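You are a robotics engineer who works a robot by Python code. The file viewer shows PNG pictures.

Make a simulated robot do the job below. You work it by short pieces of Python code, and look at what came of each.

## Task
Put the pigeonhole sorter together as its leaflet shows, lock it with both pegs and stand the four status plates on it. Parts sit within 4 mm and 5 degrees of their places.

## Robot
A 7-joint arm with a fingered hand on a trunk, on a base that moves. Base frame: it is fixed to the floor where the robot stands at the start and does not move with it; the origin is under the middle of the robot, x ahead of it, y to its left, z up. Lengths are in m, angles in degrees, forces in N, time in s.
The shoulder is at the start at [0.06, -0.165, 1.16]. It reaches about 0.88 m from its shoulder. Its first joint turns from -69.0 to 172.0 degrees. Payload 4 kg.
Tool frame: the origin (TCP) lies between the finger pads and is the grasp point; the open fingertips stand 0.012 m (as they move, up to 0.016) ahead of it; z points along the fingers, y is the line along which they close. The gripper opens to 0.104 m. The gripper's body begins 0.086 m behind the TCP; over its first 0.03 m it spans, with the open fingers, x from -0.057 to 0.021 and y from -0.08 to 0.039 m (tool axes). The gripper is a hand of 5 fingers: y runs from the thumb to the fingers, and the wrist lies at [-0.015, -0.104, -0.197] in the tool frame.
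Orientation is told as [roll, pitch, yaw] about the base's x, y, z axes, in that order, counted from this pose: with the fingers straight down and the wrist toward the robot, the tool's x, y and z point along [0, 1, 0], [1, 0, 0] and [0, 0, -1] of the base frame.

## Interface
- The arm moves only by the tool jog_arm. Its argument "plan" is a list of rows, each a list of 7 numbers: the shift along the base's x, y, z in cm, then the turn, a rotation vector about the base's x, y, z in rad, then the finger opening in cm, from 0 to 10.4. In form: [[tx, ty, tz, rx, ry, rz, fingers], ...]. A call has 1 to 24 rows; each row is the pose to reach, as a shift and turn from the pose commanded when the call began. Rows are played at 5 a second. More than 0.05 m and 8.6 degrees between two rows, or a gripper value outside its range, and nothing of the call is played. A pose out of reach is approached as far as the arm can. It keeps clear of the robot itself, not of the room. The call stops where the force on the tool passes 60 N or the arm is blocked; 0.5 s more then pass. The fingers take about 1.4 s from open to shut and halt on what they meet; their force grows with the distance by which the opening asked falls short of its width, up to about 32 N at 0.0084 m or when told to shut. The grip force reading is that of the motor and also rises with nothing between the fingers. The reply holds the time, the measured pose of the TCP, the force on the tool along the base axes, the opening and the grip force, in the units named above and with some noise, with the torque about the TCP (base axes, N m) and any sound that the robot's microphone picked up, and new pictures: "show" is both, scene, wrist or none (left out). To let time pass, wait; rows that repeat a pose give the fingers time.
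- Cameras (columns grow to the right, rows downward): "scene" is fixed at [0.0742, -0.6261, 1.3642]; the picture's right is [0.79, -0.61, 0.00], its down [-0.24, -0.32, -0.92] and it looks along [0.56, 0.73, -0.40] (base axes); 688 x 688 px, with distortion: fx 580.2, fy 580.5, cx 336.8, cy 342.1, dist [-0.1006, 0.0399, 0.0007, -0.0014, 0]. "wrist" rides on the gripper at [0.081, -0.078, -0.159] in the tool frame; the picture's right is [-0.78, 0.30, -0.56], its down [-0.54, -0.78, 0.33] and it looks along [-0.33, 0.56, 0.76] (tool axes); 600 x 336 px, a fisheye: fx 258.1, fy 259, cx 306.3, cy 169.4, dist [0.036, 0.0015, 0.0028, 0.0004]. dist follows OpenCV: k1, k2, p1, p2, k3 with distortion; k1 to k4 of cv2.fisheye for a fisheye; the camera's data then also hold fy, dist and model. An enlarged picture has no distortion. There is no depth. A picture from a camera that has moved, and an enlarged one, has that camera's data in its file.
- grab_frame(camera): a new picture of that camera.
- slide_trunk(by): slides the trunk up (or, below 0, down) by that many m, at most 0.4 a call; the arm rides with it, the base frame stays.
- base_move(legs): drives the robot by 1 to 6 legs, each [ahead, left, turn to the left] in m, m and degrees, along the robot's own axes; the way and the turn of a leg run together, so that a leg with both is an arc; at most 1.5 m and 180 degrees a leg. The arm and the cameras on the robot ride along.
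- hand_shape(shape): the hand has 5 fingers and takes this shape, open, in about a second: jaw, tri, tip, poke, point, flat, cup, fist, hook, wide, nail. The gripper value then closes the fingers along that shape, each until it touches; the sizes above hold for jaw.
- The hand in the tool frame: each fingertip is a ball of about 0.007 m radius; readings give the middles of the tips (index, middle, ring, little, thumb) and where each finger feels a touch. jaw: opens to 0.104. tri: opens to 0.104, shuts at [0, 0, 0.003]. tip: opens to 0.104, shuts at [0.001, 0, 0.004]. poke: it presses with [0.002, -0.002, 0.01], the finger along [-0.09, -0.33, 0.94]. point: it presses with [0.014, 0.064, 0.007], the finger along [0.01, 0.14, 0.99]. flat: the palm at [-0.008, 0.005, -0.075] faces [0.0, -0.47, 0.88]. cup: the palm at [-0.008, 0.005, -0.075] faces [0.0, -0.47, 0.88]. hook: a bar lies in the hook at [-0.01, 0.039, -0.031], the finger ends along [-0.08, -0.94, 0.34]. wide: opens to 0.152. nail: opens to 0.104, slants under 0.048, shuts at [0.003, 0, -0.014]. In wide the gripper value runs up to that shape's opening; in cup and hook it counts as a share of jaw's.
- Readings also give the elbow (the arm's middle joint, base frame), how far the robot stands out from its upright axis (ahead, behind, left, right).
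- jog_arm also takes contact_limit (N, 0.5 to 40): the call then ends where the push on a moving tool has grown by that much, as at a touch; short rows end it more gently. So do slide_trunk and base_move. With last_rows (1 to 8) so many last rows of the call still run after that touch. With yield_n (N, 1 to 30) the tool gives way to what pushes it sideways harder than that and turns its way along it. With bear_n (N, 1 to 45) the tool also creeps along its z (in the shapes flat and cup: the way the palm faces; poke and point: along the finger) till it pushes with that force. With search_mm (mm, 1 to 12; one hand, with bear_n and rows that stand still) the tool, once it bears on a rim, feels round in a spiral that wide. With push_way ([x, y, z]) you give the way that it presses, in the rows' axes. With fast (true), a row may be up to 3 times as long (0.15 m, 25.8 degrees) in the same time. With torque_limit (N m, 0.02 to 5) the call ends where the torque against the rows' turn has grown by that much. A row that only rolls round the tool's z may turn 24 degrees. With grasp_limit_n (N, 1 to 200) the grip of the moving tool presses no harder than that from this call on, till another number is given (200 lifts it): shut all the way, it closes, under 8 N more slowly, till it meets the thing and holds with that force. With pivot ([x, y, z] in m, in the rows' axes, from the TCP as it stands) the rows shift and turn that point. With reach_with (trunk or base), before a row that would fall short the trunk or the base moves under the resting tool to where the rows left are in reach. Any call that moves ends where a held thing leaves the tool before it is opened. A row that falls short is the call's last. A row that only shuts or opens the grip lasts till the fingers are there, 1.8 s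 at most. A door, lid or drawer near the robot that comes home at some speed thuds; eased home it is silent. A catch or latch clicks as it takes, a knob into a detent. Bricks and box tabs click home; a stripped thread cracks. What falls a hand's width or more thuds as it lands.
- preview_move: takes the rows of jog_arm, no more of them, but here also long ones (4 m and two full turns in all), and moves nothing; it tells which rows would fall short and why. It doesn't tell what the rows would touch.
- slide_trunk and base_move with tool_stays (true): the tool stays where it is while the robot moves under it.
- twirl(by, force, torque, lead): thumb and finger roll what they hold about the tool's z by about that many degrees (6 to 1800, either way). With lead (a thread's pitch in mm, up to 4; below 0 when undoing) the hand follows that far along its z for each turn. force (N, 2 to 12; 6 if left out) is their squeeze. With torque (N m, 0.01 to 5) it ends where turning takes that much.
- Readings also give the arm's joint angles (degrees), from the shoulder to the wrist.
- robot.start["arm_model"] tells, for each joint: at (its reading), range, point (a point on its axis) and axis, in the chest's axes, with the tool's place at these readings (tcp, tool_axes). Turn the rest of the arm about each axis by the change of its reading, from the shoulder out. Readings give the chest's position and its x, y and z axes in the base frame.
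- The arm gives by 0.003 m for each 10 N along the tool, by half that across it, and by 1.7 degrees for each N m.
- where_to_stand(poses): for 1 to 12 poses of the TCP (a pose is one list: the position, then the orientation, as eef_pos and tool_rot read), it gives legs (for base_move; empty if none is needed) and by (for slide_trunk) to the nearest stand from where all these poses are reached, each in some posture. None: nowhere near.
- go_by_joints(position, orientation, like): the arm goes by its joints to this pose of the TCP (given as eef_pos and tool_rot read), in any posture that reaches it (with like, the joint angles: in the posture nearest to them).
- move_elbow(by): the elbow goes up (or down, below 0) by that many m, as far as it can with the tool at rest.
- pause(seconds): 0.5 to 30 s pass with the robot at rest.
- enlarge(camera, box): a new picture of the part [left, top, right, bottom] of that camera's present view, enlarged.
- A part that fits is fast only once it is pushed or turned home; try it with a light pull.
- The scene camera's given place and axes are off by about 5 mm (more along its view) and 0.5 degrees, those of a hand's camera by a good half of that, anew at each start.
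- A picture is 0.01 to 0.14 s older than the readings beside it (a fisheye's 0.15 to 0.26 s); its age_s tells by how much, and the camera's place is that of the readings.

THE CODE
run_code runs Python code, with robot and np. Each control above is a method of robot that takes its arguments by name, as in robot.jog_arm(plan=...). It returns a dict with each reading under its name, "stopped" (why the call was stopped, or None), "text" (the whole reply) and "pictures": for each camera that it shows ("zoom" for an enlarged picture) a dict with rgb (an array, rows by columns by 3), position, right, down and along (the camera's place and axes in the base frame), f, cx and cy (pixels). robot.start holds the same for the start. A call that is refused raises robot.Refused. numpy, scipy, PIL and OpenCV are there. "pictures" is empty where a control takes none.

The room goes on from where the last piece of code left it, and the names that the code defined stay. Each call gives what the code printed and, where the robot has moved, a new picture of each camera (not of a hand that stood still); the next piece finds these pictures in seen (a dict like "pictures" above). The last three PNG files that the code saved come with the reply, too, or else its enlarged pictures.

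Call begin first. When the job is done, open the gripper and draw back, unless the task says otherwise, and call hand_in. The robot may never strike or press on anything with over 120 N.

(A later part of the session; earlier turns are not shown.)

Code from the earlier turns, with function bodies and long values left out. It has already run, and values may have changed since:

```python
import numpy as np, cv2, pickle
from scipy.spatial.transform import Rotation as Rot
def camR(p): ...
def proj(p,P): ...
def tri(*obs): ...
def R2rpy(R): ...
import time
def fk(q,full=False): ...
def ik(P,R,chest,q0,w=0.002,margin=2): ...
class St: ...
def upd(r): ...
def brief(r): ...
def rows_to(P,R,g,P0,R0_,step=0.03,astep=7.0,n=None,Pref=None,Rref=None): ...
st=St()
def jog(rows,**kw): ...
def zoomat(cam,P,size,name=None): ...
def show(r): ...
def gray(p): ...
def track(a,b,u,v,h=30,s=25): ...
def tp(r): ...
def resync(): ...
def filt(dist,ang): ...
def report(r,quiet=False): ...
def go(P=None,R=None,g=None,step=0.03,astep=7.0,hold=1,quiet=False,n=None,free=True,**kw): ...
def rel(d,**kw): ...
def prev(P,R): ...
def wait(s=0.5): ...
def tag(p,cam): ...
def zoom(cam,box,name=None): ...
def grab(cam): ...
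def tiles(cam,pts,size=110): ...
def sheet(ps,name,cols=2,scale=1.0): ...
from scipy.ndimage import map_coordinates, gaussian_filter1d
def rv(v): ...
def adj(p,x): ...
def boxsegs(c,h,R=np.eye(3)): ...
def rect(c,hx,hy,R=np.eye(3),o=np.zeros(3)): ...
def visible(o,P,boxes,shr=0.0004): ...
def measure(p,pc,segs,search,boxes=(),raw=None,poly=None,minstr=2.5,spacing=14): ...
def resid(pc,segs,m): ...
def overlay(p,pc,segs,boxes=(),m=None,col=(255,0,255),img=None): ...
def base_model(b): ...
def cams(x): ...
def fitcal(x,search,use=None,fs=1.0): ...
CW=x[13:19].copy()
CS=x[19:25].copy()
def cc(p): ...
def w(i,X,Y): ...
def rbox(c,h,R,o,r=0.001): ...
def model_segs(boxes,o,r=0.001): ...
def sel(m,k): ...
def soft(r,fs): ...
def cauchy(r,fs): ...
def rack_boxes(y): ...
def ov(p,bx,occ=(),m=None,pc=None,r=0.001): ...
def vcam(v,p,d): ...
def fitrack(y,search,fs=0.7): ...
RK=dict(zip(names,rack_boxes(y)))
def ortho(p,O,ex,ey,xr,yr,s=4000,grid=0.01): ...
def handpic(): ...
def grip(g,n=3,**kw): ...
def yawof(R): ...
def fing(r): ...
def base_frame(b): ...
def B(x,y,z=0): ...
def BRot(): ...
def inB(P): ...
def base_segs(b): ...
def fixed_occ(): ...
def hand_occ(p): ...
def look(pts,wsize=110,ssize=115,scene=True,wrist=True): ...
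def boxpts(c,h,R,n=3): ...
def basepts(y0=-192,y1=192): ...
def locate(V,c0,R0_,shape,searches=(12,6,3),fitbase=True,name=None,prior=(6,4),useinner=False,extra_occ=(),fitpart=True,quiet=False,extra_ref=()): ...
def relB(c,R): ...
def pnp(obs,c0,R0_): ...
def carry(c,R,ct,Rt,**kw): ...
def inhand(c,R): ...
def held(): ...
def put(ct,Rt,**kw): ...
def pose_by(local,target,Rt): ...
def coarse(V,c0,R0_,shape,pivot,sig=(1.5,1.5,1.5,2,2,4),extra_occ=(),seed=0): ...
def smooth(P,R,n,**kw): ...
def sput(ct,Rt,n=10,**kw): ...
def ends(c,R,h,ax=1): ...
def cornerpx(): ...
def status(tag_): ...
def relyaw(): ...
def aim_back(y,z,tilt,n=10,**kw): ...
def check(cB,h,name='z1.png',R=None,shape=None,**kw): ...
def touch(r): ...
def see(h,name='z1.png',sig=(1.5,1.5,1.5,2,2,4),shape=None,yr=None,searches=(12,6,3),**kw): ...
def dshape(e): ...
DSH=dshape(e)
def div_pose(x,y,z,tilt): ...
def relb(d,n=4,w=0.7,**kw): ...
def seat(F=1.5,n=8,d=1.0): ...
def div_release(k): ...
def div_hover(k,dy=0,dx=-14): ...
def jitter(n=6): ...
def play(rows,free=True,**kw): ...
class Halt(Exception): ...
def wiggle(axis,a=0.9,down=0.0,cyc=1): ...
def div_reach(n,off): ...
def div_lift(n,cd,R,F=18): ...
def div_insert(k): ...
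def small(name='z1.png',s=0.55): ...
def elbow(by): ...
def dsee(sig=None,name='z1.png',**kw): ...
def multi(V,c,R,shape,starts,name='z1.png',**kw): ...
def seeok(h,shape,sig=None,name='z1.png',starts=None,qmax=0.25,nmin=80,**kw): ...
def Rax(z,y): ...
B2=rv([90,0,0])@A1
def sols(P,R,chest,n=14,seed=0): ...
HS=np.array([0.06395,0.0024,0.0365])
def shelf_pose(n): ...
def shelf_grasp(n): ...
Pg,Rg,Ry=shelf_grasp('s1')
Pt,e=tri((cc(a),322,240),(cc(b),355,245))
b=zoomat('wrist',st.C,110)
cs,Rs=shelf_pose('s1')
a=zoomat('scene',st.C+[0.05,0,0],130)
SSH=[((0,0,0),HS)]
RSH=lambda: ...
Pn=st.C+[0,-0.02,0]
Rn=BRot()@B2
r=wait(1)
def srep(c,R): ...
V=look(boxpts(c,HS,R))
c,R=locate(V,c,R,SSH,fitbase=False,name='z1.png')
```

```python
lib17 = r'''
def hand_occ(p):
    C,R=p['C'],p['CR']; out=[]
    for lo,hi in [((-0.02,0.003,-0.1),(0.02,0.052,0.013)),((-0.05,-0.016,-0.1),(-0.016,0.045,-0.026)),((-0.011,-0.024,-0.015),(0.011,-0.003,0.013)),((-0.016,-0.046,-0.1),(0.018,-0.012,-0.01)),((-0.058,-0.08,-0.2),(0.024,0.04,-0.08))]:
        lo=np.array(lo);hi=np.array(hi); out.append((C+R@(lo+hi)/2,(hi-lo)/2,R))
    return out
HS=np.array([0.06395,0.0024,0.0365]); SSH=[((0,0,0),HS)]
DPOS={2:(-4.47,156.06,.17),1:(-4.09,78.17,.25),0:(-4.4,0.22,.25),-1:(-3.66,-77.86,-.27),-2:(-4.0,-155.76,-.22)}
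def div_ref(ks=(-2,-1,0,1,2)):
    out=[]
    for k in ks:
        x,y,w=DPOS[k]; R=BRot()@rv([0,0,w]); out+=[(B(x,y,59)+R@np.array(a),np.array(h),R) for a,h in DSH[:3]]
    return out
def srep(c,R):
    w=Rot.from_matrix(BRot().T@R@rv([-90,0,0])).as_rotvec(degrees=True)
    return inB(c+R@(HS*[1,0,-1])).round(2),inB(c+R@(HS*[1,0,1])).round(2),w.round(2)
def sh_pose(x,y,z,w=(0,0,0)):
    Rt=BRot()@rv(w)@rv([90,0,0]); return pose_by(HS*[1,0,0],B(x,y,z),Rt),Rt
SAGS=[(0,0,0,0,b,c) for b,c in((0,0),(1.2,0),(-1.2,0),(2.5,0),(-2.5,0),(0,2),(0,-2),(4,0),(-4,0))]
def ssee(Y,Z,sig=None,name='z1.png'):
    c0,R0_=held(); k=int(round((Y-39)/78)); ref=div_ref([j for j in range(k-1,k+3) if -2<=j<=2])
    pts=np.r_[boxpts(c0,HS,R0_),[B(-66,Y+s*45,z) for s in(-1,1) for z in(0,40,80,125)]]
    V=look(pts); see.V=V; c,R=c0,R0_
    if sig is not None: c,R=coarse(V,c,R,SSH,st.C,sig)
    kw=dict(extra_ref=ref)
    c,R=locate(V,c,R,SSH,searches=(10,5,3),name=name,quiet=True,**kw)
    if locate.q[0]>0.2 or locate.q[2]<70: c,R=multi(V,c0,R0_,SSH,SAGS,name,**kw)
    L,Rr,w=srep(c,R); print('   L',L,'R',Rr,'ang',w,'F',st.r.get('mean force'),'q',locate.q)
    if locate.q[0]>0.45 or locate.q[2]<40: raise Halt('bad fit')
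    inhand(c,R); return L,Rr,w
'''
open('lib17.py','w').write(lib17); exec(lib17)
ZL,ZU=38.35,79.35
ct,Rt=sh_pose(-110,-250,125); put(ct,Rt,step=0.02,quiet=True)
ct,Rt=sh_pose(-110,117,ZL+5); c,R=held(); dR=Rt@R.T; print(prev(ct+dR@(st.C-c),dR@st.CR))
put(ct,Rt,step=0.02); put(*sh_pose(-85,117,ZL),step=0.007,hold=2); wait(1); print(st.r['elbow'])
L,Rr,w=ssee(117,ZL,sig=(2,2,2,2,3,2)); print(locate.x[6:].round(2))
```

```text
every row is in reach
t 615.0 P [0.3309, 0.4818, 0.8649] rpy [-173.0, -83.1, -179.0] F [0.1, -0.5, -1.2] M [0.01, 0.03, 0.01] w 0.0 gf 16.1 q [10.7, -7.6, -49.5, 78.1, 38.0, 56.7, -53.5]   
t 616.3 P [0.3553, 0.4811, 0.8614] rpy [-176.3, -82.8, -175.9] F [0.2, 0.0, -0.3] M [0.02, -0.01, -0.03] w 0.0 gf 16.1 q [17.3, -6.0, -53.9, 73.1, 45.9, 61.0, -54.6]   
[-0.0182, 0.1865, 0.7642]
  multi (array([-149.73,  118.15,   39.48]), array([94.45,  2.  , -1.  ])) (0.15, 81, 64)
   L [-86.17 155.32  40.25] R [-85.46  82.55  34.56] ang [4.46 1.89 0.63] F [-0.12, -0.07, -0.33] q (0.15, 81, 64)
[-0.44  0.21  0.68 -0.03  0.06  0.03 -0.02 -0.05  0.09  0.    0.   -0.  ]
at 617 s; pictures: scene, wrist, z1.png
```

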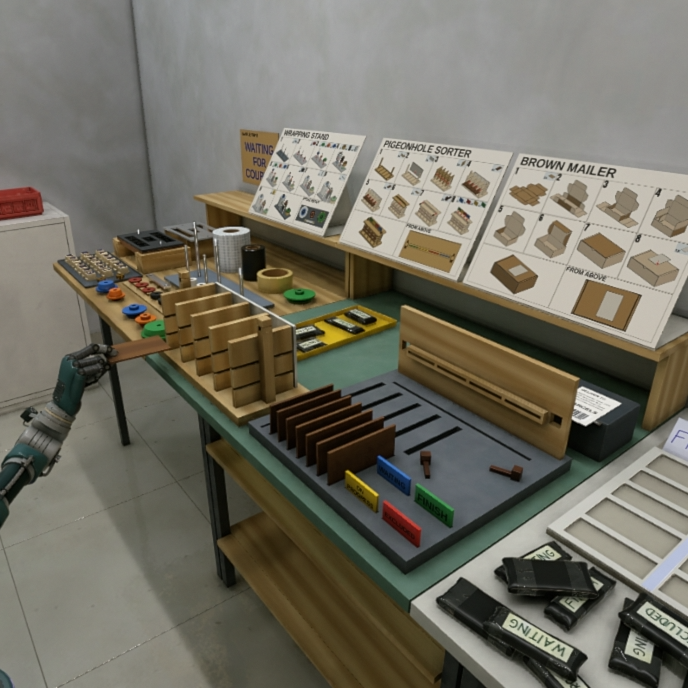

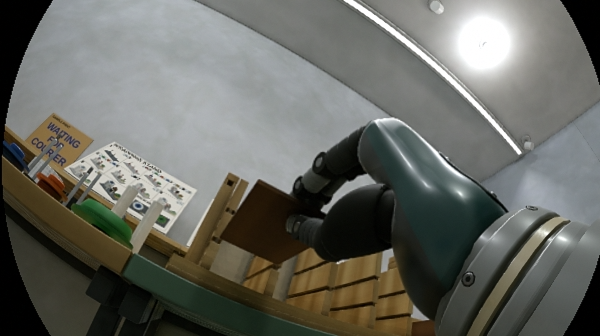

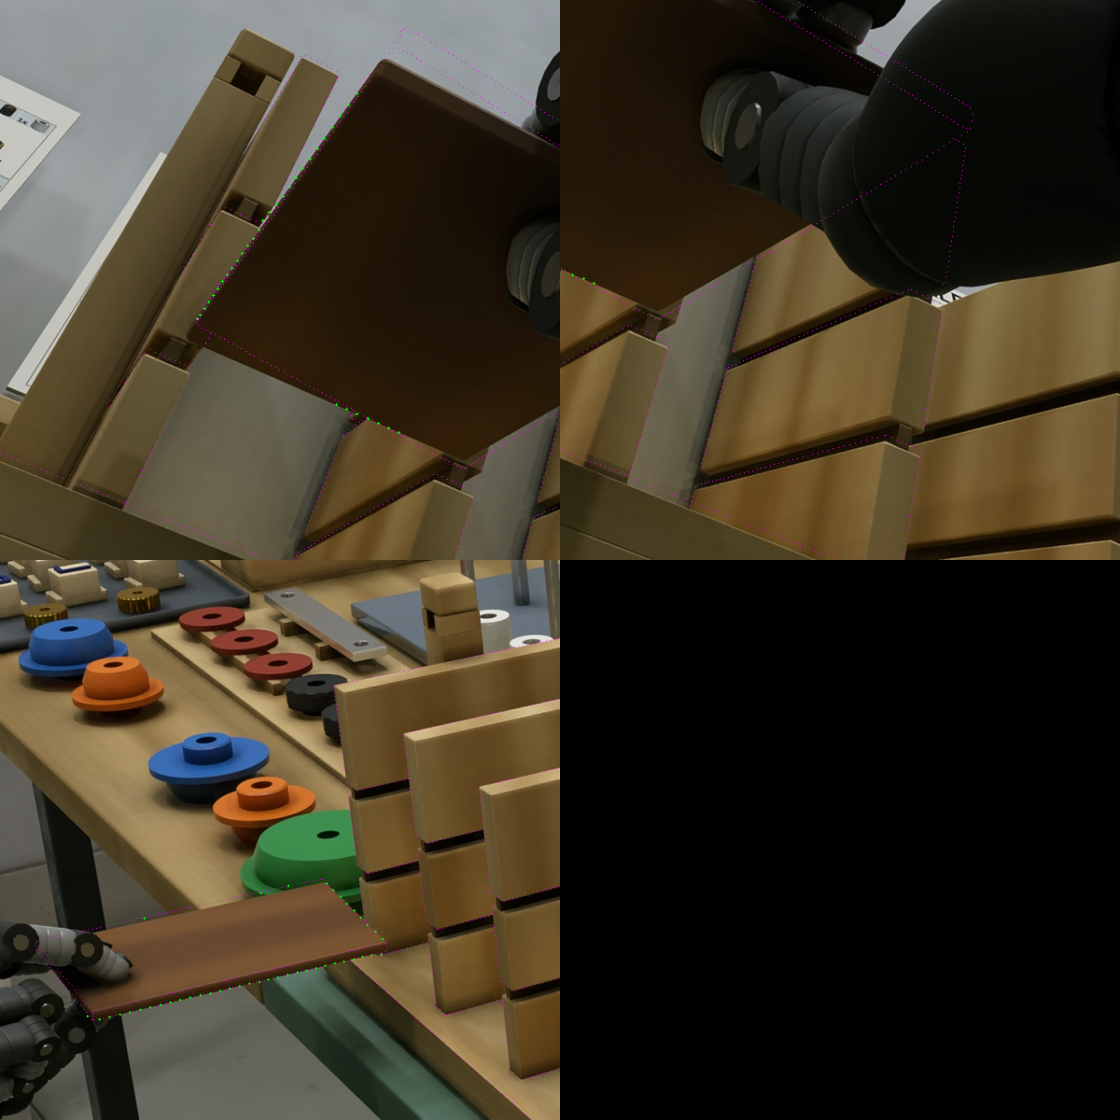

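```python
s=open('lib10.py').read()
s=s.replace("npar=0):","npar=0,x0=None):").replace("x=np.zeros(6+6*nV+npar)","x=np.zeros(6+6*nV+npar)\n    if x0 is not None: x[6:6+6*nV]=x0")
open('lib10.py','w').write(s); exec(s)
lib18 = r'''
def camfit(V,c,R,shape,ref):
    """camera offsets from the fixed things only"""
    h=np.max([abs(np.array(a))+np.array(b) for a,b in shape],0)
    locate(V,np.array([3.,3.,5.]),np.eye(3),[((0,0,0),(.01,.01,.01))],searches=(9,4),quiet=True,extra_ref=ref,extra_occ=[(c,h+0.005,R)])
    return locate.x[6:].copy(),locate.cams
def tocam(c,R,ex): M=camR(ex); return M@(c-ex['position']),M@R
def fromcam(rel_,ex): M=camR(ex); return ex['position']+M.T@rel_[0],M.T@rel_[1]
def track_part(V,shape,ref,starts,sig=None,name='z1.png',nmin=100,**kw):
    c0,R0_=held(); x0,cams=camfit(V,c0,R0_,shape,ref)
    if getattr(st,'rel',None) is not None: c0,R0_=fromcam(st.rel,cams[0])
    kw=dict(extra_ref=ref,x0=x0,**kw); c,R=c0,R0_
    if sig is not None:
        V2=[dict(v,raw={**v['raw'],**ex,'fixed':True}) for v,ex in zip(V,cams)]
        c,R=coarse(V2,c,R,shape,st.C,sig); c0,R0_=c,R
    c,R=locate(V,c,R,shape,searches=(10,5,3),name=name,quiet=True,**kw)
    if locate.q[0]>0.2 or locate.q[2]<nmin: c,R=multi(V,c0,R0_,shape,starts,name,**kw)
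    return c,R
def cc(p): return p if p.get('fixed') else adj(p,CS if p.get('cam','scene')=='scene' else CW)
def ssee(Y,Z,sig=None,name='z1.png',nmin=100):
    c0,R0_=held(); k=int(round((Y-39)/78)); ref=div_ref([j for j in range(k-1,k+3) if -2<=j<=2])
    pts=np.r_[boxpts(c0,HS,R0_),[B(-66,Y+s*45,z) for s in(-1,1) for z in(0,40,80,125)]]
    V=look(pts); see.V=V
    c,R=track_part(V,SSH,ref,SAGS,sig,name,nmin=nmin)
    L,Rr,w=srep(c,R); print('   L',L,'R',Rr,'ang',w,'F',st.r.get('mean force'),'q',locate.q)
    if locate.q[0]>0.45 or locate.q[2]<nmin*0.7: raise Halt('bad fit')
    inhand(c,R); st.rel=tocam(c,R,locate.cams[0]); return L,Rr,w
'''
open('lib18.py','w').write(lib18); exec(lib18)
st.rel=None; inhand(*sh_pose(-85,117,ZL-2))
t=time.time(); L,Rr,w=ssee(117,ZL,sig=(3,3,3,2,3,2)); print(locate.x[6:].round(2),time.time()-t)
```

```text
multi (array([-146.33,  118.54,   40.03]), array([89.61,  1.14, -0.29])) (0.24, 122, 79)
   L [-82.74 155.63  38.76] R [-82.04  82.64  39.25] ang [-0.39  0.91  0.54] F [-0.12, -0.07, -0.33] q (0.24, 122, 79)
[-0.12 -0.94  1.74 -0.01  0.09  0.1  -0.01  0.01  0.06 -0.    0.    0.  ] 17.445801258087158
at 617 s; pictures: z1.png
```

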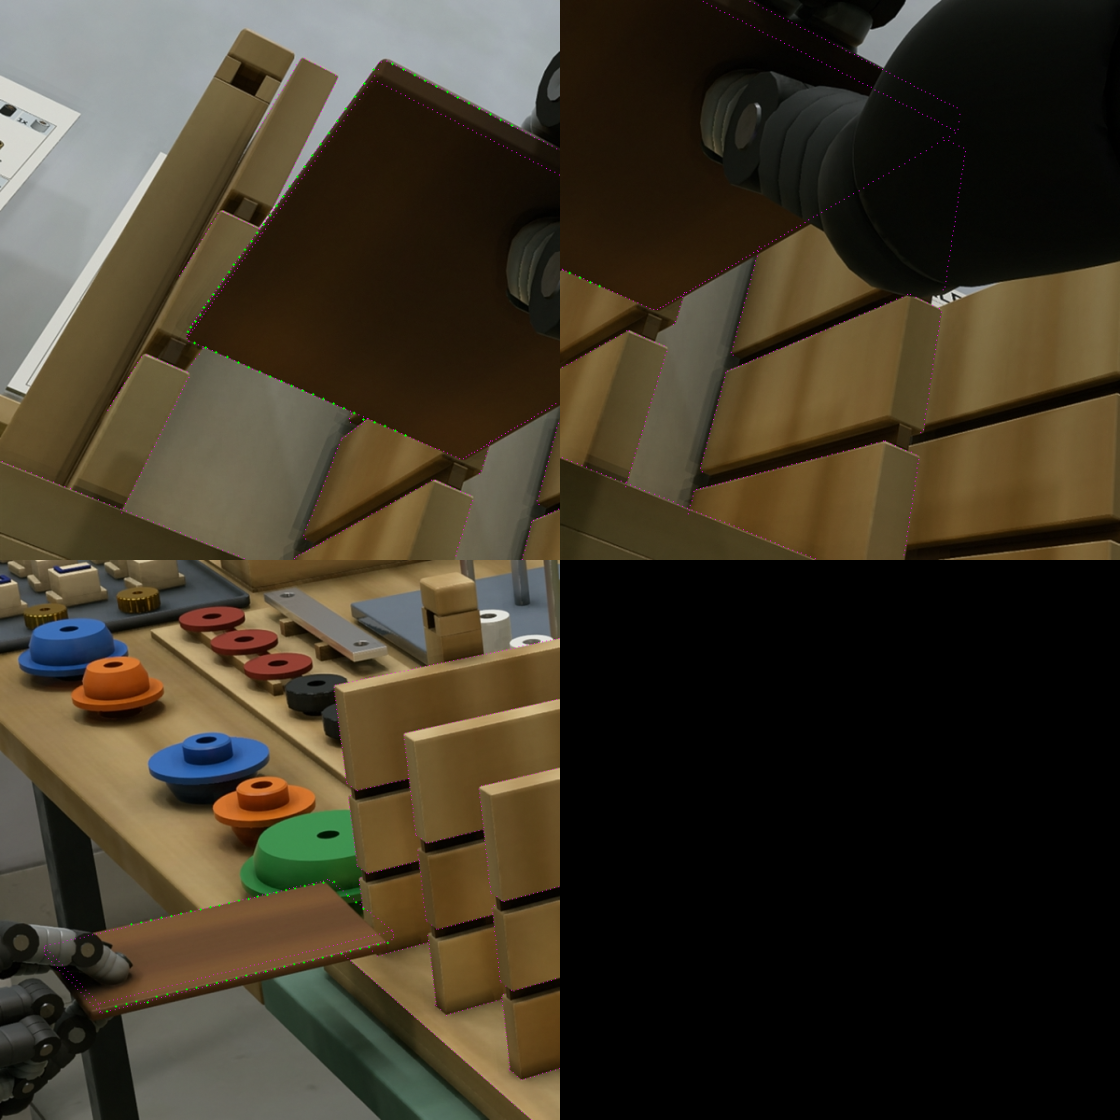

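```python
V=see.V; c,R=held(); ref=div_ref([0,1,2])
for dz in (0,-1.5,-3):
    for dx in (0,-2):
        c1,R1=locate(V,c+BRot()@np.array([dx,0,dz])/1000,R,SSH,searches=(6,4,3),quiet=True,extra_ref=ref,x0=None); print(dz,dx,srep(c1,R1),locate.q,locate.x[6:12].round(2))
p=zoomat('scene',c+[0.02,0,0],70); q=zoomat('wrist',c+R@[0.064,0,0],90)
sheet([overlay(p,{**p,**locate.cams[1]},model_segs([(c1,HS,R1)],locate.cams[1]['position'])[0],[(c1,HS-0.0003,R1)]),overlay(q,{**q,**locate.cams[0]},model_segs([(c1,HS,R1)]+ref,locate.cams[0]['position'])[0],[(c1,HS-0.0003,R1)]+ref)],'z1.png')
```

```text
0 0 (array([-82.05, 155.58,  38.95]), array([-81.34,  82.59,  39.46]), array([-0.4 ,  1.  ,  0.55])) (0.25, 121, 79) [-0.18 -0.85  1.8  -0.02  0.08  0.1 ]
0 -2 (array([-85.  , 155.76,  37.97]), array([-84.07,  82.77,  38.48]), array([-0.41,  1.89,  0.72])) (0.11, 113, 105) [-0.23 -0.79  1.74 -0.03  0.06  0.09]
-1.5 0 (array([-82.42, 155.6 ,  38.86]), array([-81.73,  82.61,  39.32]), array([-0.37,  0.93,  0.54])) (0.23, 122, 79) [-0.18 -0.86  1.78 -0.02  0.08  0.1 ]
-1.5 -2 (array([-82.91, 155.65,  38.7 ]), array([-82.22,  82.65,  39.19]), array([-0.39,  0.88,  0.54])) (0.21, 118, 77) [-0.14 -0.94  1.75 -0.01  0.08  0.1 ]
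-3 0 (array([-82.42, 156.39,  33.68]), array([-81.5 ,  83.4 ,  34.11]), array([-0.35,  1.93,  0.72])) (0.08, 77, 66) [-0.22 -0.74  1.75 -0.04  0.06  0.08]
-3 -2 (array([-86.39, 155.78,  37.62]), array([-85.8 ,  82.78,  37.75]), array([-0.1 ,  0.19,  0.46])) (0.16, 97, 71) [-0.3  -0.66  1.81 -0.04  0.05  0.07]
at 617 s; pictures: z1.png
```

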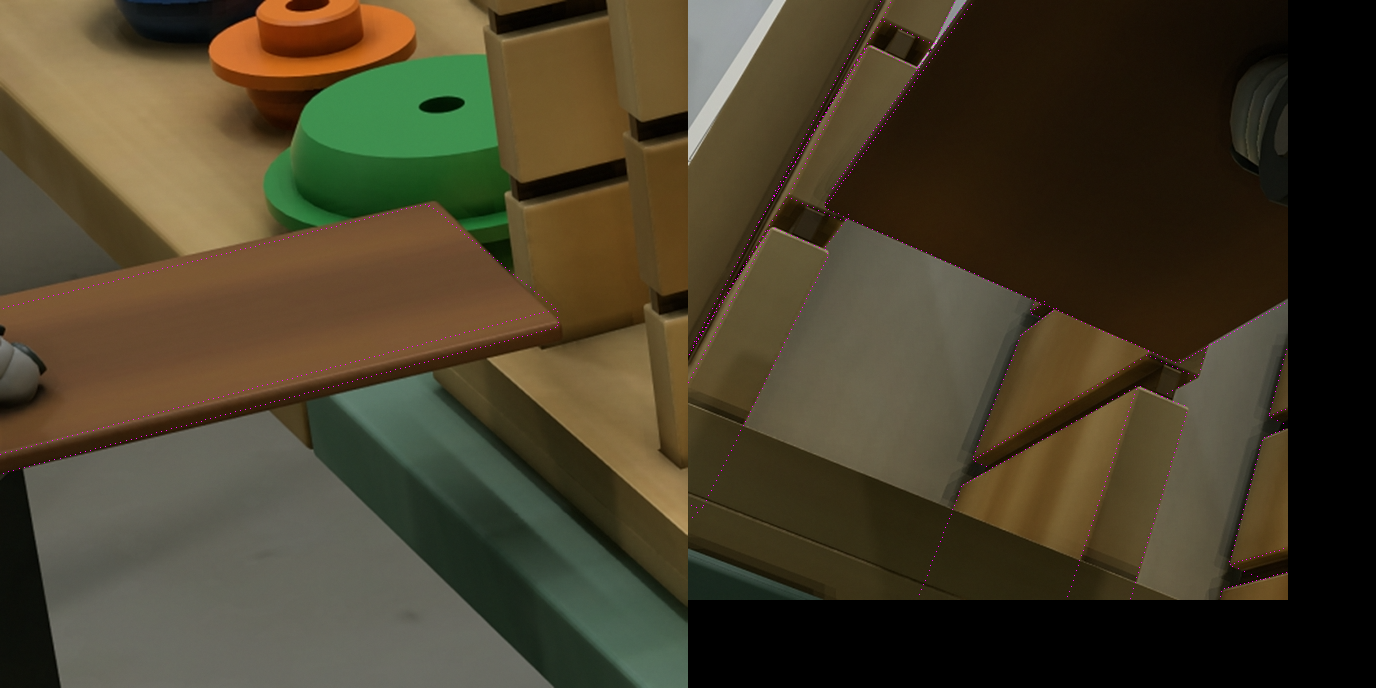

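```python
lib19 = r'''
def good(nmin): return locate.q[0]<0.2 and locate.q[2]>=0.86*locate.q[1] and locate.q[2]>=nmin
def track_part(V,shape,ref,starts=None,sig=None,name='z1.png',nmin=90,**kw):
    c0,R0_=held(); x0,cams=camfit(V,c0,R0_,shape,ref)
    if getattr(st,'rel',None) is not None: c0,R0_=fromcam(st.rel,cams[0])
    kw=dict(extra_ref=ref,x0=x0,quiet=True,**kw); c,R=c0,R0_
    if sig is not None:
        V2=[dict(v,raw={**v['raw'],**ex,'fixed':True}) for v,ex in zip(V,cams)]
        c,R=coarse(V2,c,R,shape,st.C,sig)
    c,R=locate(V,c,R,shape,searches=(8,4,3),name=name,**kw)
    if good(nmin): return c,R
    best=(locate.q[2],c,R); cands=[]
    d=c-cams[0]['position']; d/=np.linalg.norm(d)
    cands+=[(c+d*s/1000,R) for s in(-2,2,-4,4)]
    for w in (starts or []):
        D=BRot()@rv(w[3:])@BRot().T; cands.append((st.C+D@(c0-st.C)+BRot()@np.array(w[:3])/1000,D@R0_))
    for c1,R1 in cands:
        c1,R1=locate(V,c1,R1,shape,searches=(7,4),**kw)
        if locate.q[2]>best[0]:
            best=(locate.q[2],c1,R1)
            if good(nmin): break
    return locate(V,best[1],best[2],shape,searches=(4,3),name=name,**kw)
def ssee(Y,Z,sig=None,name='z1.png',nmin=90):
    c0,R0_=held(); k=int(round((Y-39)/78)); ref=div_ref([j for j in range(k-1,k+3) if -2<=j<=2])
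    pts=np.r_[boxpts(c0,HS,R0_),[B(-66,Y+s*45,z) for s in(-1,1) for z in(0,40,80,125)]]
    V=look(pts); see.V=V
    c,R=track_part(V,SSH,ref,SAGS,sig,name,nmin=nmin)
    L,Rr,w=srep(c,R); print('   L',L,'R',Rr,'ang',w,'F',st.r.get('mean force'),'q',locate.q)
    if locate.q[0]>0.4 or locate.q[2]<max(0.6*nmin,0.7*locate.q[1]): raise Halt('bad fit')
    inhand(c,R); st.rel=tocam(c,R,locate.cams[0]); return L,Rr,w
'''
open('lib19.py','w').write(lib19); exec(lib19)
c1,R1=locate(V,c+BRot()@np.array([-2,0,0])/1000,R,SSH,searches=(6,4,3),quiet=True,extra_ref=ref); inhand(c1,R1); st.rel=tocam(c1,R1,locate.cams[0]); print(srep(c1,R1))
Yc=117.0
for i in range(3):
    sput(*sh_pose(-70,Yc,ZL),n=8,free=False); wait(0.8); L,Rr,w=ssee(117,ZL)
small(s=0.8)
```

```text
(array([-85.  , 155.76,  37.97]), array([-84.07,  82.77,  38.48]), array([-0.41,  1.89,  0.72]))
   L [-64.29 152.39  38.25] R [-65.49  79.62  32.58] ang [ 4.46  0.61 -0.93] F [-0.02, -0.04, -0.43] q (0.16, 123, 113)
   L [-74.64 151.06  37.4 ] R [-75.45  78.06  38.09] ang [-0.54  0.01 -0.64] F [0.26, -0.03, -0.34] q (0.17, 124, 106)
   L [-69.43 151.51  38.06] R [-70.27  78.57  40.71] ang [-2.08 -0.2  -0.65] F [0.07, 0.08, -0.39] q (0.09, 122, 114)
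at 625 s; pictures: scene, wrist, z1.png
```

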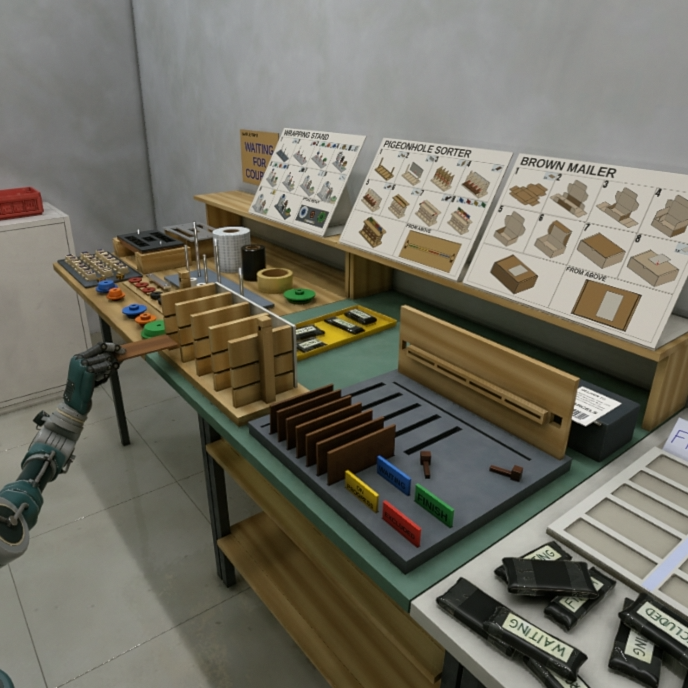

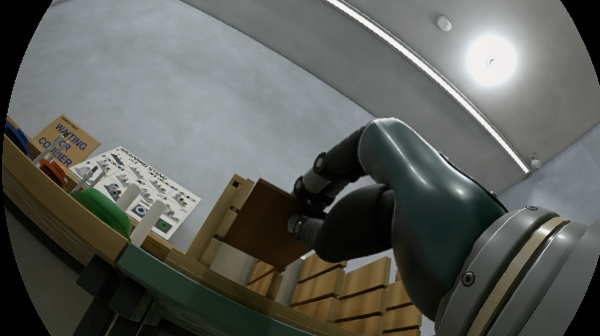

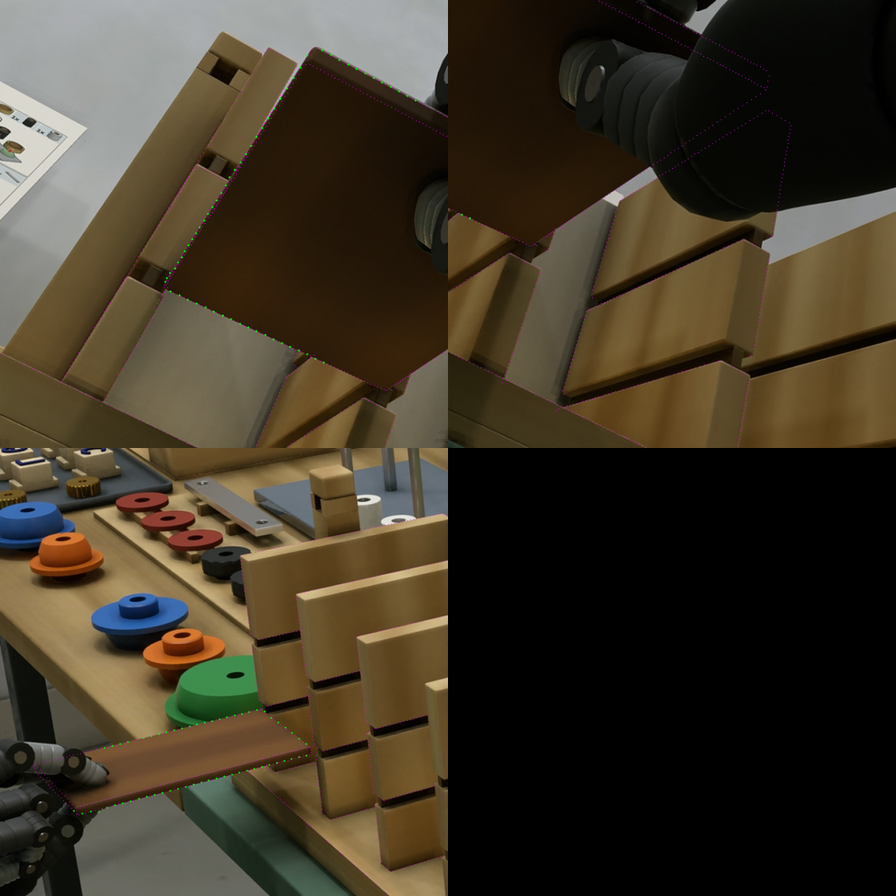

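```python
V=see.V
def chroma(p):
    I=cv2.GaussianBlur(p['rgb'].astype(np.float32),(0,0),1.0); return (I[...,0]-I[...,1])/(I[...,0]+I[...,1]+4)
ims=[]
for v in V:
    c,R=held(); n=[np.linalg.norm(proj(cc(p),c+R@[0.03,0,0])[0]-300) for p in v['tiles']]; p=v['tiles'][int(np.argmin(n))]
    ims+=[p['rgb'],cv2.applyColorMap(np.clip(chroma(p)/0.4*255,0,255).astype(np.uint8),cv2.COLORMAP_JET)[...,::-1]]
sheet(ims,'z1.png',scale=0.7)
```

```text
at 625 s; pictures: z1.png
```

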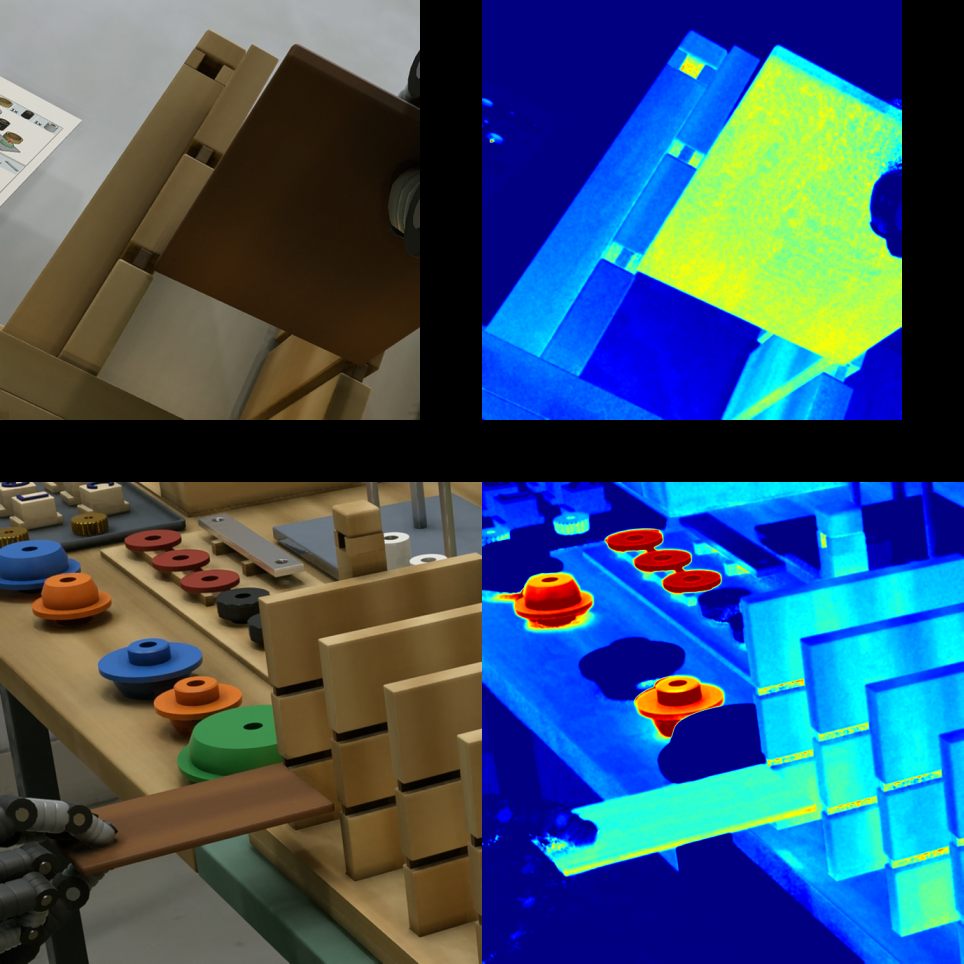

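```python
lib20 = r'''
def shelfness(p):
    if '_s' not in p:
        I=cv2.GaussianBlur(p['rgb'].astype(np.float32),(0,0),1.0); r,g,b=I[...,0],I[...,1],I[...,2]
        hue=(g-b)/np.maximum(r-b,1); sat=(r-b)/(r+3)
        p['_s']=(np.clip((0.55-hue)/0.10,0,1)*np.clip((sat-0.2)/0.12,0,1)*np.clip((r-b-3)/4,0,1)).astype(np.float32)
    return p['_s']
def measure_cls(p,pc,segs,search,boxes,cls,centre,spacing=8):
    if '_f' not in p: p['_f']=cv2.GaussianBlur(np.sqrt(p['rgb'].astype(np.float32)*255),(0,0),0.8)
    I=p['_f']; Cm=cls(p); H,W=Cm.shape; segs=np.asarray(segs); idx=[]; ss=[]
    A=proj(pc,segs[:,0]); B_=proj(pc,segs[:,1]); L=np.linalg.norm(B_-A,axis=1)
    for i in np.where(L>9)[0]:
        n=int(np.clip(L[i]/spacing,2,80)); m=min(0.35,7/L[i]); idx+=[i]*n; ss+=list(np.linspace(m,1-m,n))
    E=(np.zeros(0,int),np.zeros(0),np.zeros((0,2)),np.zeros((0,2)))
    if not idx: return E
    idx=np.array(idx); ss=np.array(ss); P=segs[idx,0]+(segs[idx,1]-segs[idx,0])*ss[:,None]; uv=proj(pc,P)
    b=search+7; ok=(uv[:,0]>b)&(uv[:,0]<W-b)&(uv[:,1]>b)&(uv[:,1]<H-b)&visible(pc['position'],P,boxes)
    idx,ss,uv=idx[ok],ss[ok],uv[ok]
    if not len(idx): return E
    T=(B_-A)[idx]/L[idx,None]; N=np.c_[-T[:,1],T[:,0]]; N*=np.sign(((uv-proj(pc,centre)[0])*N).sum(1))[:,None]
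    d=np.arange(-search-7,search+7.01,0.5); t=np.arange(-3,3.1,1.5)
    X=uv[:,None,None,:]+d[None,:,None,None]*N[:,None,None,:]+t[None,None,:,None]*T[:,None,None,:]
    cp=map_coordinates(Cm,[X[...,1],X[...,0]],order=1,mode='nearest').mean(2)
    pr=np.stack([map_coordinates(I[...,c],[X[...,1],X[...,0]],order=1,mode='nearest').mean(2) for c in range(3)],-1)
    g=np.linalg.norm(gaussian_filter1d(pr,1.2,axis=1,order=1),axis=-1)*2/np.sqrt(3)
    cs=np.cumsum(cp,1); step=np.zeros_like(cp); step[:,13:-13]=((cs[:,10:-16]-cs[:,:-26])-(cs[:,26:]-cs[:,16:-10]))/10
    pk=np.zeros_like(g,bool); pk[:,1:-1]=(g[:,1:-1]>=g[:,2:])&(g[:,1:-1]>=g[:,:-2])
    sc=np.sqrt(g)*pk*np.maximum(step-0.4,0)*np.exp(-0.5*(d/search)**2)*(abs(d)<=search); j=np.clip(sc.argmax(1),1,len(d)-2); r=np.arange(len(j))
    g0,g1,g2=g[r,j-1],g[r,j],g[r,j+1]; off=d[j]+0.5*np.clip(0.5*(g0-g2)/np.minimum(g0-2*g1+g2,-1e-6),-1,1)
    ok=(g1>2)&(sc[r,j]>0)
    return idx[ok],ss[ok],N[ok],(uv+off[:,None]*N)[ok]
'''
open('lib20.py','w').write(lib20); exec(lib20)
s=open('lib10.py').read()
s=s.replace("x0=None):","x0=None,cls=None):").replace("m=measure(p,pc,S[use],search,occ+[(a,h-0.0003,r) for a,h,r in bx],raw,PALMPOLY,spacing=12,minstr=1.5)",
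 "m=measure(p,pc,S[use],search,occ+[(a,h-0.0003,r) for a,h,r in bx],raw,PALMPOLY,spacing=12,minstr=1.5) if cls is None else measure_cls(p,pc,S[use],search,fixed_occ()+list(extra_occ)+[(a,h-0.0003,r) for a,h,r in bx],cls,c)")
open('lib10.py','w').write(s); exec(s)
c,R=held()
for dx,dz,w in [(0,0,0),(4,-2,4),(-4,2,-4),(3,3,0)]:
    c1,R1=locate(V,c+BRot()@np.array([dx,0,dz])/1000,rv([w,0,0])@R,SSH,searches=(25,10,4),quiet=True,extra_ref=ref,cls=shelfness,name='z1.png'); print(srep(c1,R1),locate.q)
ims=[]
for v in V:
    n=[np.linalg.norm(proj(cc(p),c+R@[0.03,0,0])[0]-300) for p in v['tiles']]; p=v['tiles'][int(np.argmin(n))]
    ims+=[np.repeat((shelfness(p)*255).astype(np.uint8)[...,None],3,2)]
sheet(ims,'z2.png',scale=0.5); small(s=0.8)
```

```text
(array([-69.53, 151.52,  38.08]), array([-70.4 ,  78.58,  40.79]), array([-2.13, -0.26, -0.68])) (0.1, 98, 90)
(array([-69.52, 151.53,  38.07]), array([-70.39,  78.58,  40.79]), array([-2.13, -0.25, -0.68])) (0.1, 100, 90)
(array([-69.54, 151.51,  38.08]), array([-70.42,  78.57,  40.81]), array([-2.14, -0.26, -0.68])) (0.11, 99, 88)
(array([-69.53, 151.53,  38.08]), array([-70.39,  78.58,  40.79]), array([-2.13, -0.26, -0.67])) (0.1, 99, 89)
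at 625 s; pictures: z2.png, z1.png
```

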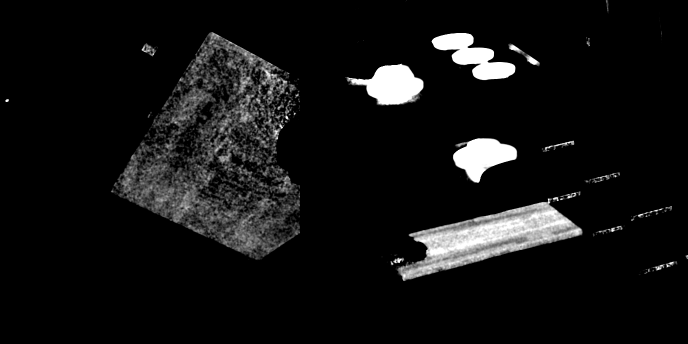

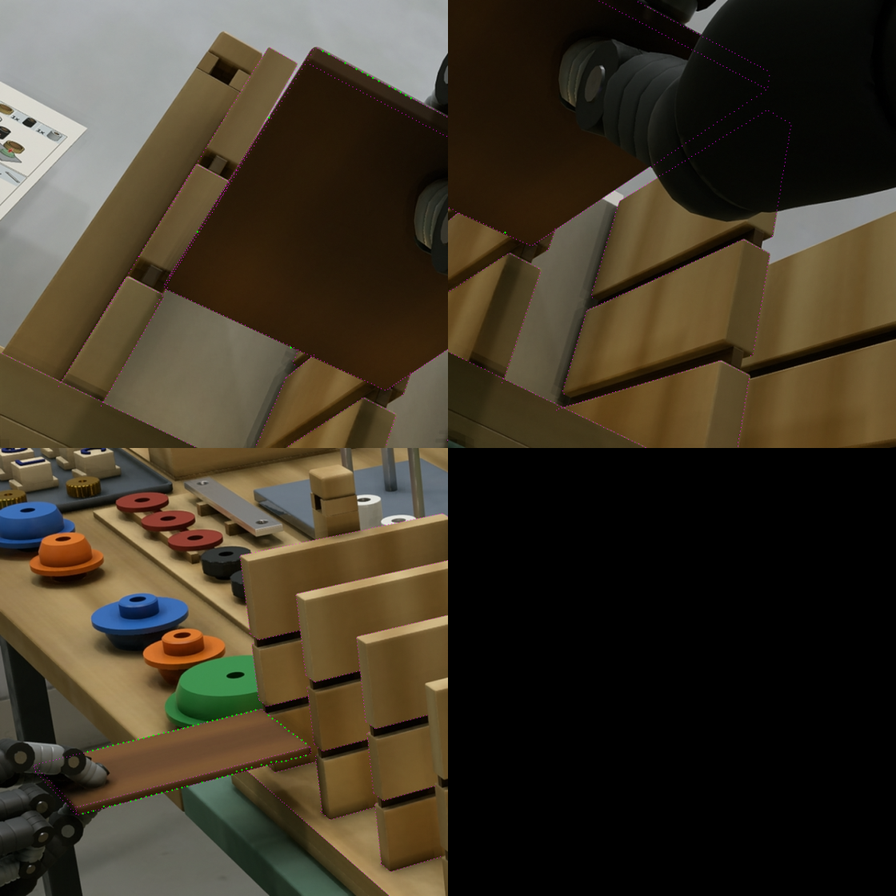

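```python
s=open('lib20.py').read().replace("np.clip((0.55-hue)/0.10,0,1)","np.clip(((0.61 if p['cam']=='wrist' else 0.57)-hue)/0.07,0,1)"); open('lib20.py','w').write(s); exec(s)
lib21 = r'''
def ssee(Y,Z=None,name='z1.png',big=False):
    c,R=held(); k=int(round((Y-39)/78)); ref=div_ref([j for j in range(k-1,k+3) if -2<=j<=2])
    pts=np.r_[boxpts(c,HS+0.004,R),[B(-66,Y+s*45,z) for s in(-1,1) for z in(0,40,80,125)]]
    V=look(pts); see.V=V
    for it in range(3):
        c,R=locate(V,c,R,SSH,searches=(40,20,9,4) if big or it else (22,9,4),name=name,quiet=True,extra_ref=ref,cls=shelfness)
        if locate.q[0]<0.22 and locate.q[2]>0.8*locate.q[1] and locate.q[2]>60: break
    L,Rr,w=srep(c,R); print('   L',L,'R',Rr,'ang',w,'F',st.r.get('mean force'),'q',locate.q)
    if locate.q[0]>0.5 or locate.q[2]<40: raise Halt('bad fit')
    inhand(c,R); return L,Rr,w
'''
open('lib21.py','w').write(lib21); exec(lib21)
t=time.time(); L,Rr,w=ssee(117); print(time.time()-t)
for i in range(2):
    sput(*sh_pose(-69.5,117,ZL),n=6,free=False); wait(0.8); L,Rr,w=ssee(117)
wait(1.5); L,Rr,w=ssee(117)
small(s=0.8)
```

```text
L [-69.46 151.48  38.13] R [-70.25  78.53  40.79] ang [-2.09 -0.2  -0.62] F [0.07, 0.08, -0.39] q (0.13, 293, 268)
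10.44418215751648
   L [-69.63 154.01  38.66] R [-69.41  81.01  38.74] ang [-0.06 -0.27  0.17] F [-0.33, -0.02, -0.49] q (0.17, 353, 319)
   L [-69.52 154.67  37.76] R [-69.38  81.67  37.46] ang [0.24 0.26 0.1 ] F [-0.2, 0.32, -0.28] q (0.15, 347, 318)
   L [-69.45 154.61  37.66] R [-69.33  81.61  37.42] ang [0.19 0.27 0.1 ] F [-0.26, 0.04, -0.56] q (0.16, 347, 319)
at 631 s; pictures: scene, wrist, z1.png
```

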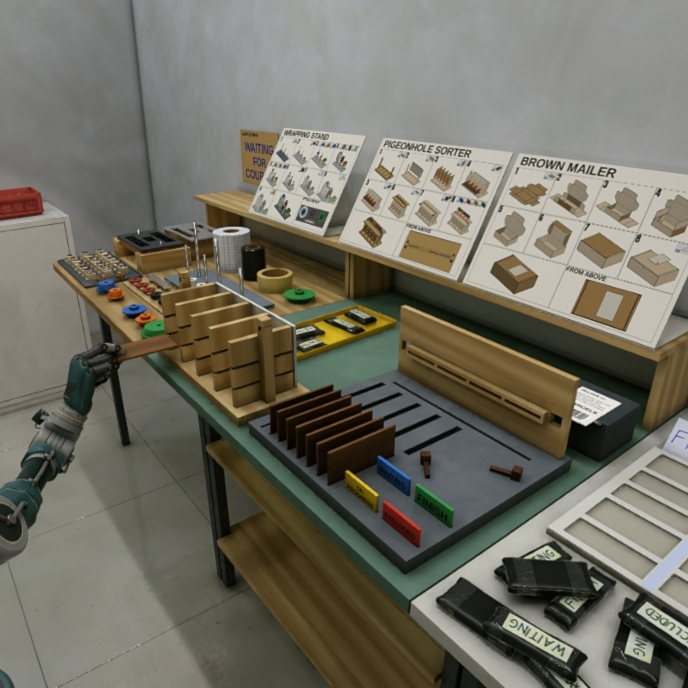

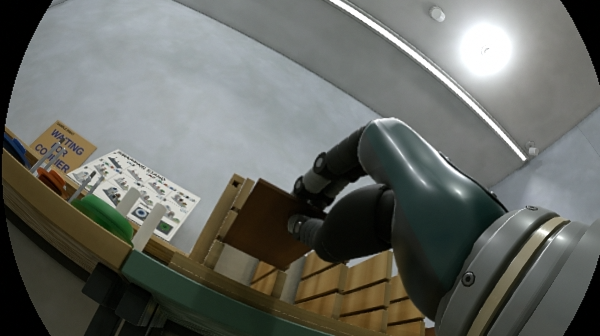

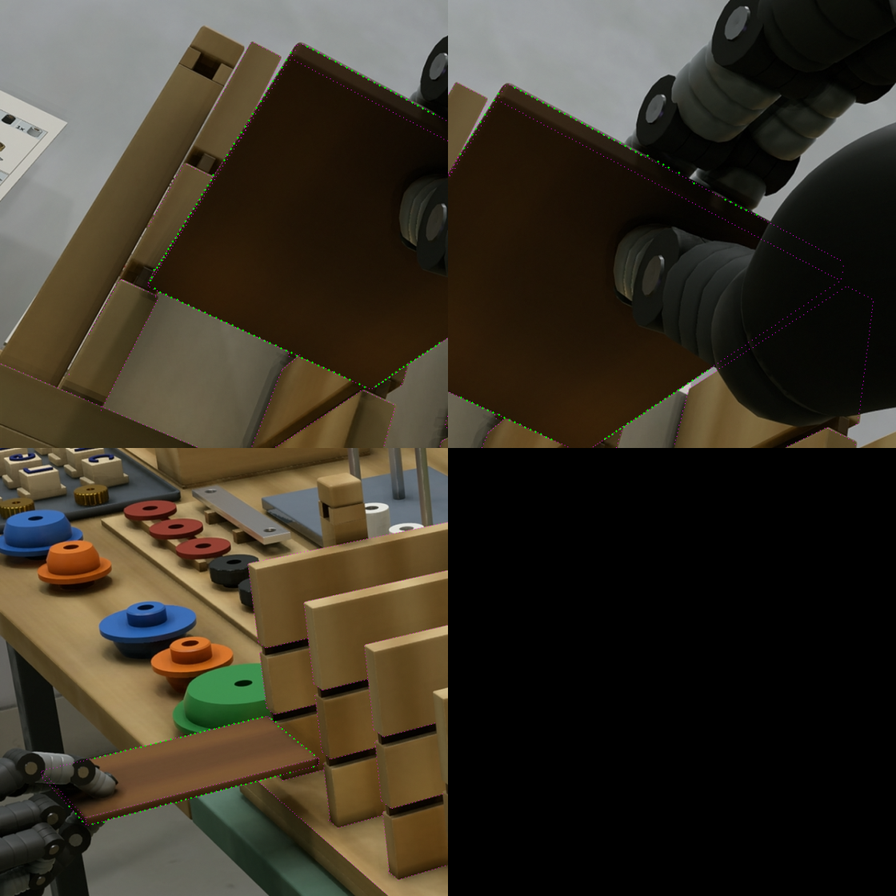

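```python
def YC(Y):
    k=int(round((Y-39)/78)); return np.mean([DPOS[j][1]-62.5*np.radians(DPOS[j][2]) for j in(k,k+1)])
def strim(Y,Z,L,Rr,w,x=-68.3,gain=0.8):
    m=(L+Rr)/2; d=np.array([x-m[0],(YC(Y)-m[1])*gain,(Z-m[2])*gain])
    c,R=held(); W=np.array([-w[0]*gain if abs(w[0])>0.35 else 0,-w[1] if abs(w[1])>1 else 0,-w[2] if abs(w[2])>0.5 else 0])
    Rt=BRot()@rv(W)@BRot().T@R; sput(pose_by(HS*[1,0,0],B(*(m+d)),Rt),Rt,n=4,free=False); wait(0.6)
def aligned(Y,Z,L,Rr,tz=0.55,ty=0.6): return abs(L[2]-Z)<tz and abs(Rr[2]-Z)<tz and abs((L[1]+Rr[1])/2-YC(Y))<ty
for i in range(5):
    strim(117,ZL,L,Rr,w); L,Rr,w=ssee(117)
    if aligned(117,ZL,L,Rr): break
r=relb([5,0,0],n=6,contact_limit=2.5); L,Rr,w=ssee(117); small(s=0.8)
```

```text
L [-71.   157.94  33.9 ] R [-67.53  85.21  39.22] ang [-4.2   1.06  2.69] F [-0.11, -0.16, -0.67] q (0.1, 346, 329)
   L [-66.84 154.37  38.19] R [-67.16  81.38  39.54] ang [-1.06 -0.38 -0.25] F [0.39, -0.15, -0.4] q (0.1, 345, 321)
   L [-68.33 153.36  38.89] R [-68.62  80.36  38.79] ang [ 0.08 -0.35 -0.23] F [0.09, -0.1, -0.77] q (0.14, 352, 322)
   L [-63.69 152.86  38.24] R [-63.92  79.86  38.21] ang [ 0.02 -0.55 -0.18] F [-0.09, 0.04, -0.34] q (0.15, 332, 304)
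at 638 s; pictures: scene, wrist, z1.png
```

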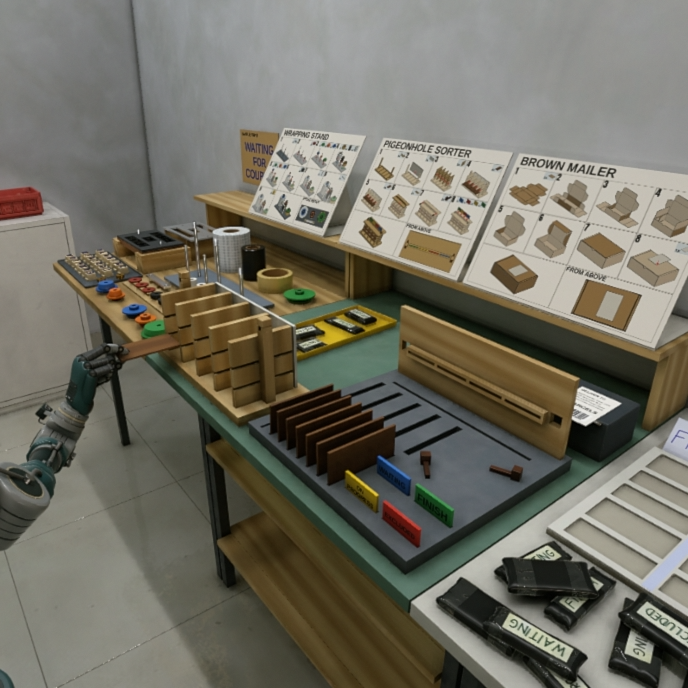

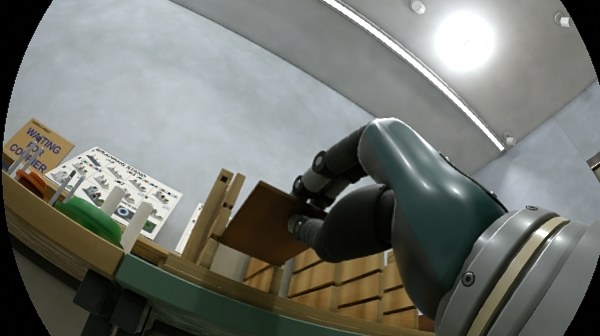

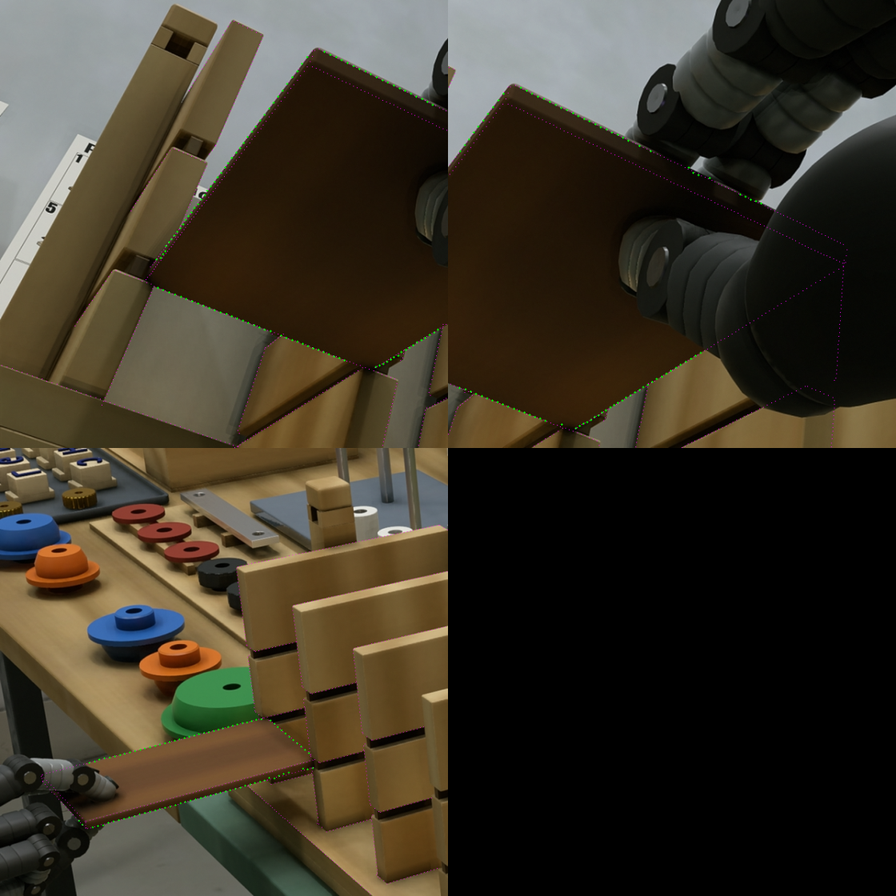

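```python
def spush(Y,Z,x,limit=4,pitch=0.0,step=0.004):
    ct,Rt=sh_pose(x,Y,Z); c,R=held(); dR=Rt@R.T
    P=ct+dR@(st.C-c); Rn=BRot()@rv([0,pitch,0])@BRot().T@dR@st.CR
    r=go(P,Rn,step=step,free=False,quiet=True,contact_limit=limit)
    if pitch: inhand(ct+(st.C-P),Rt)
    wait(0.5); return r
r=spush(117,ZL,-40,step=0.003); L,Rr,w=ssee(117)
assert not r['stopped']
r=spush(117,ZL,10,pitch=3); L,Rr,w=ssee(117); small(s=0.8)
```

```text
L [-38.06 153.44  39.46] R [-38.23  80.45  38.79] ang [ 0.53 -0.6  -0.14] F [-0.29, -0.45, -0.14] q (0.19, 301, 271)
   L [  8.72 151.97  39.25] R [ 7.51 78.98 39.14] ang [ 0.08 -0.67 -0.95] F [-0.5, -0.08, 0.61] q (0.16, 155, 125)
at 644 s; pictures: scene, wrist, z1.png
```

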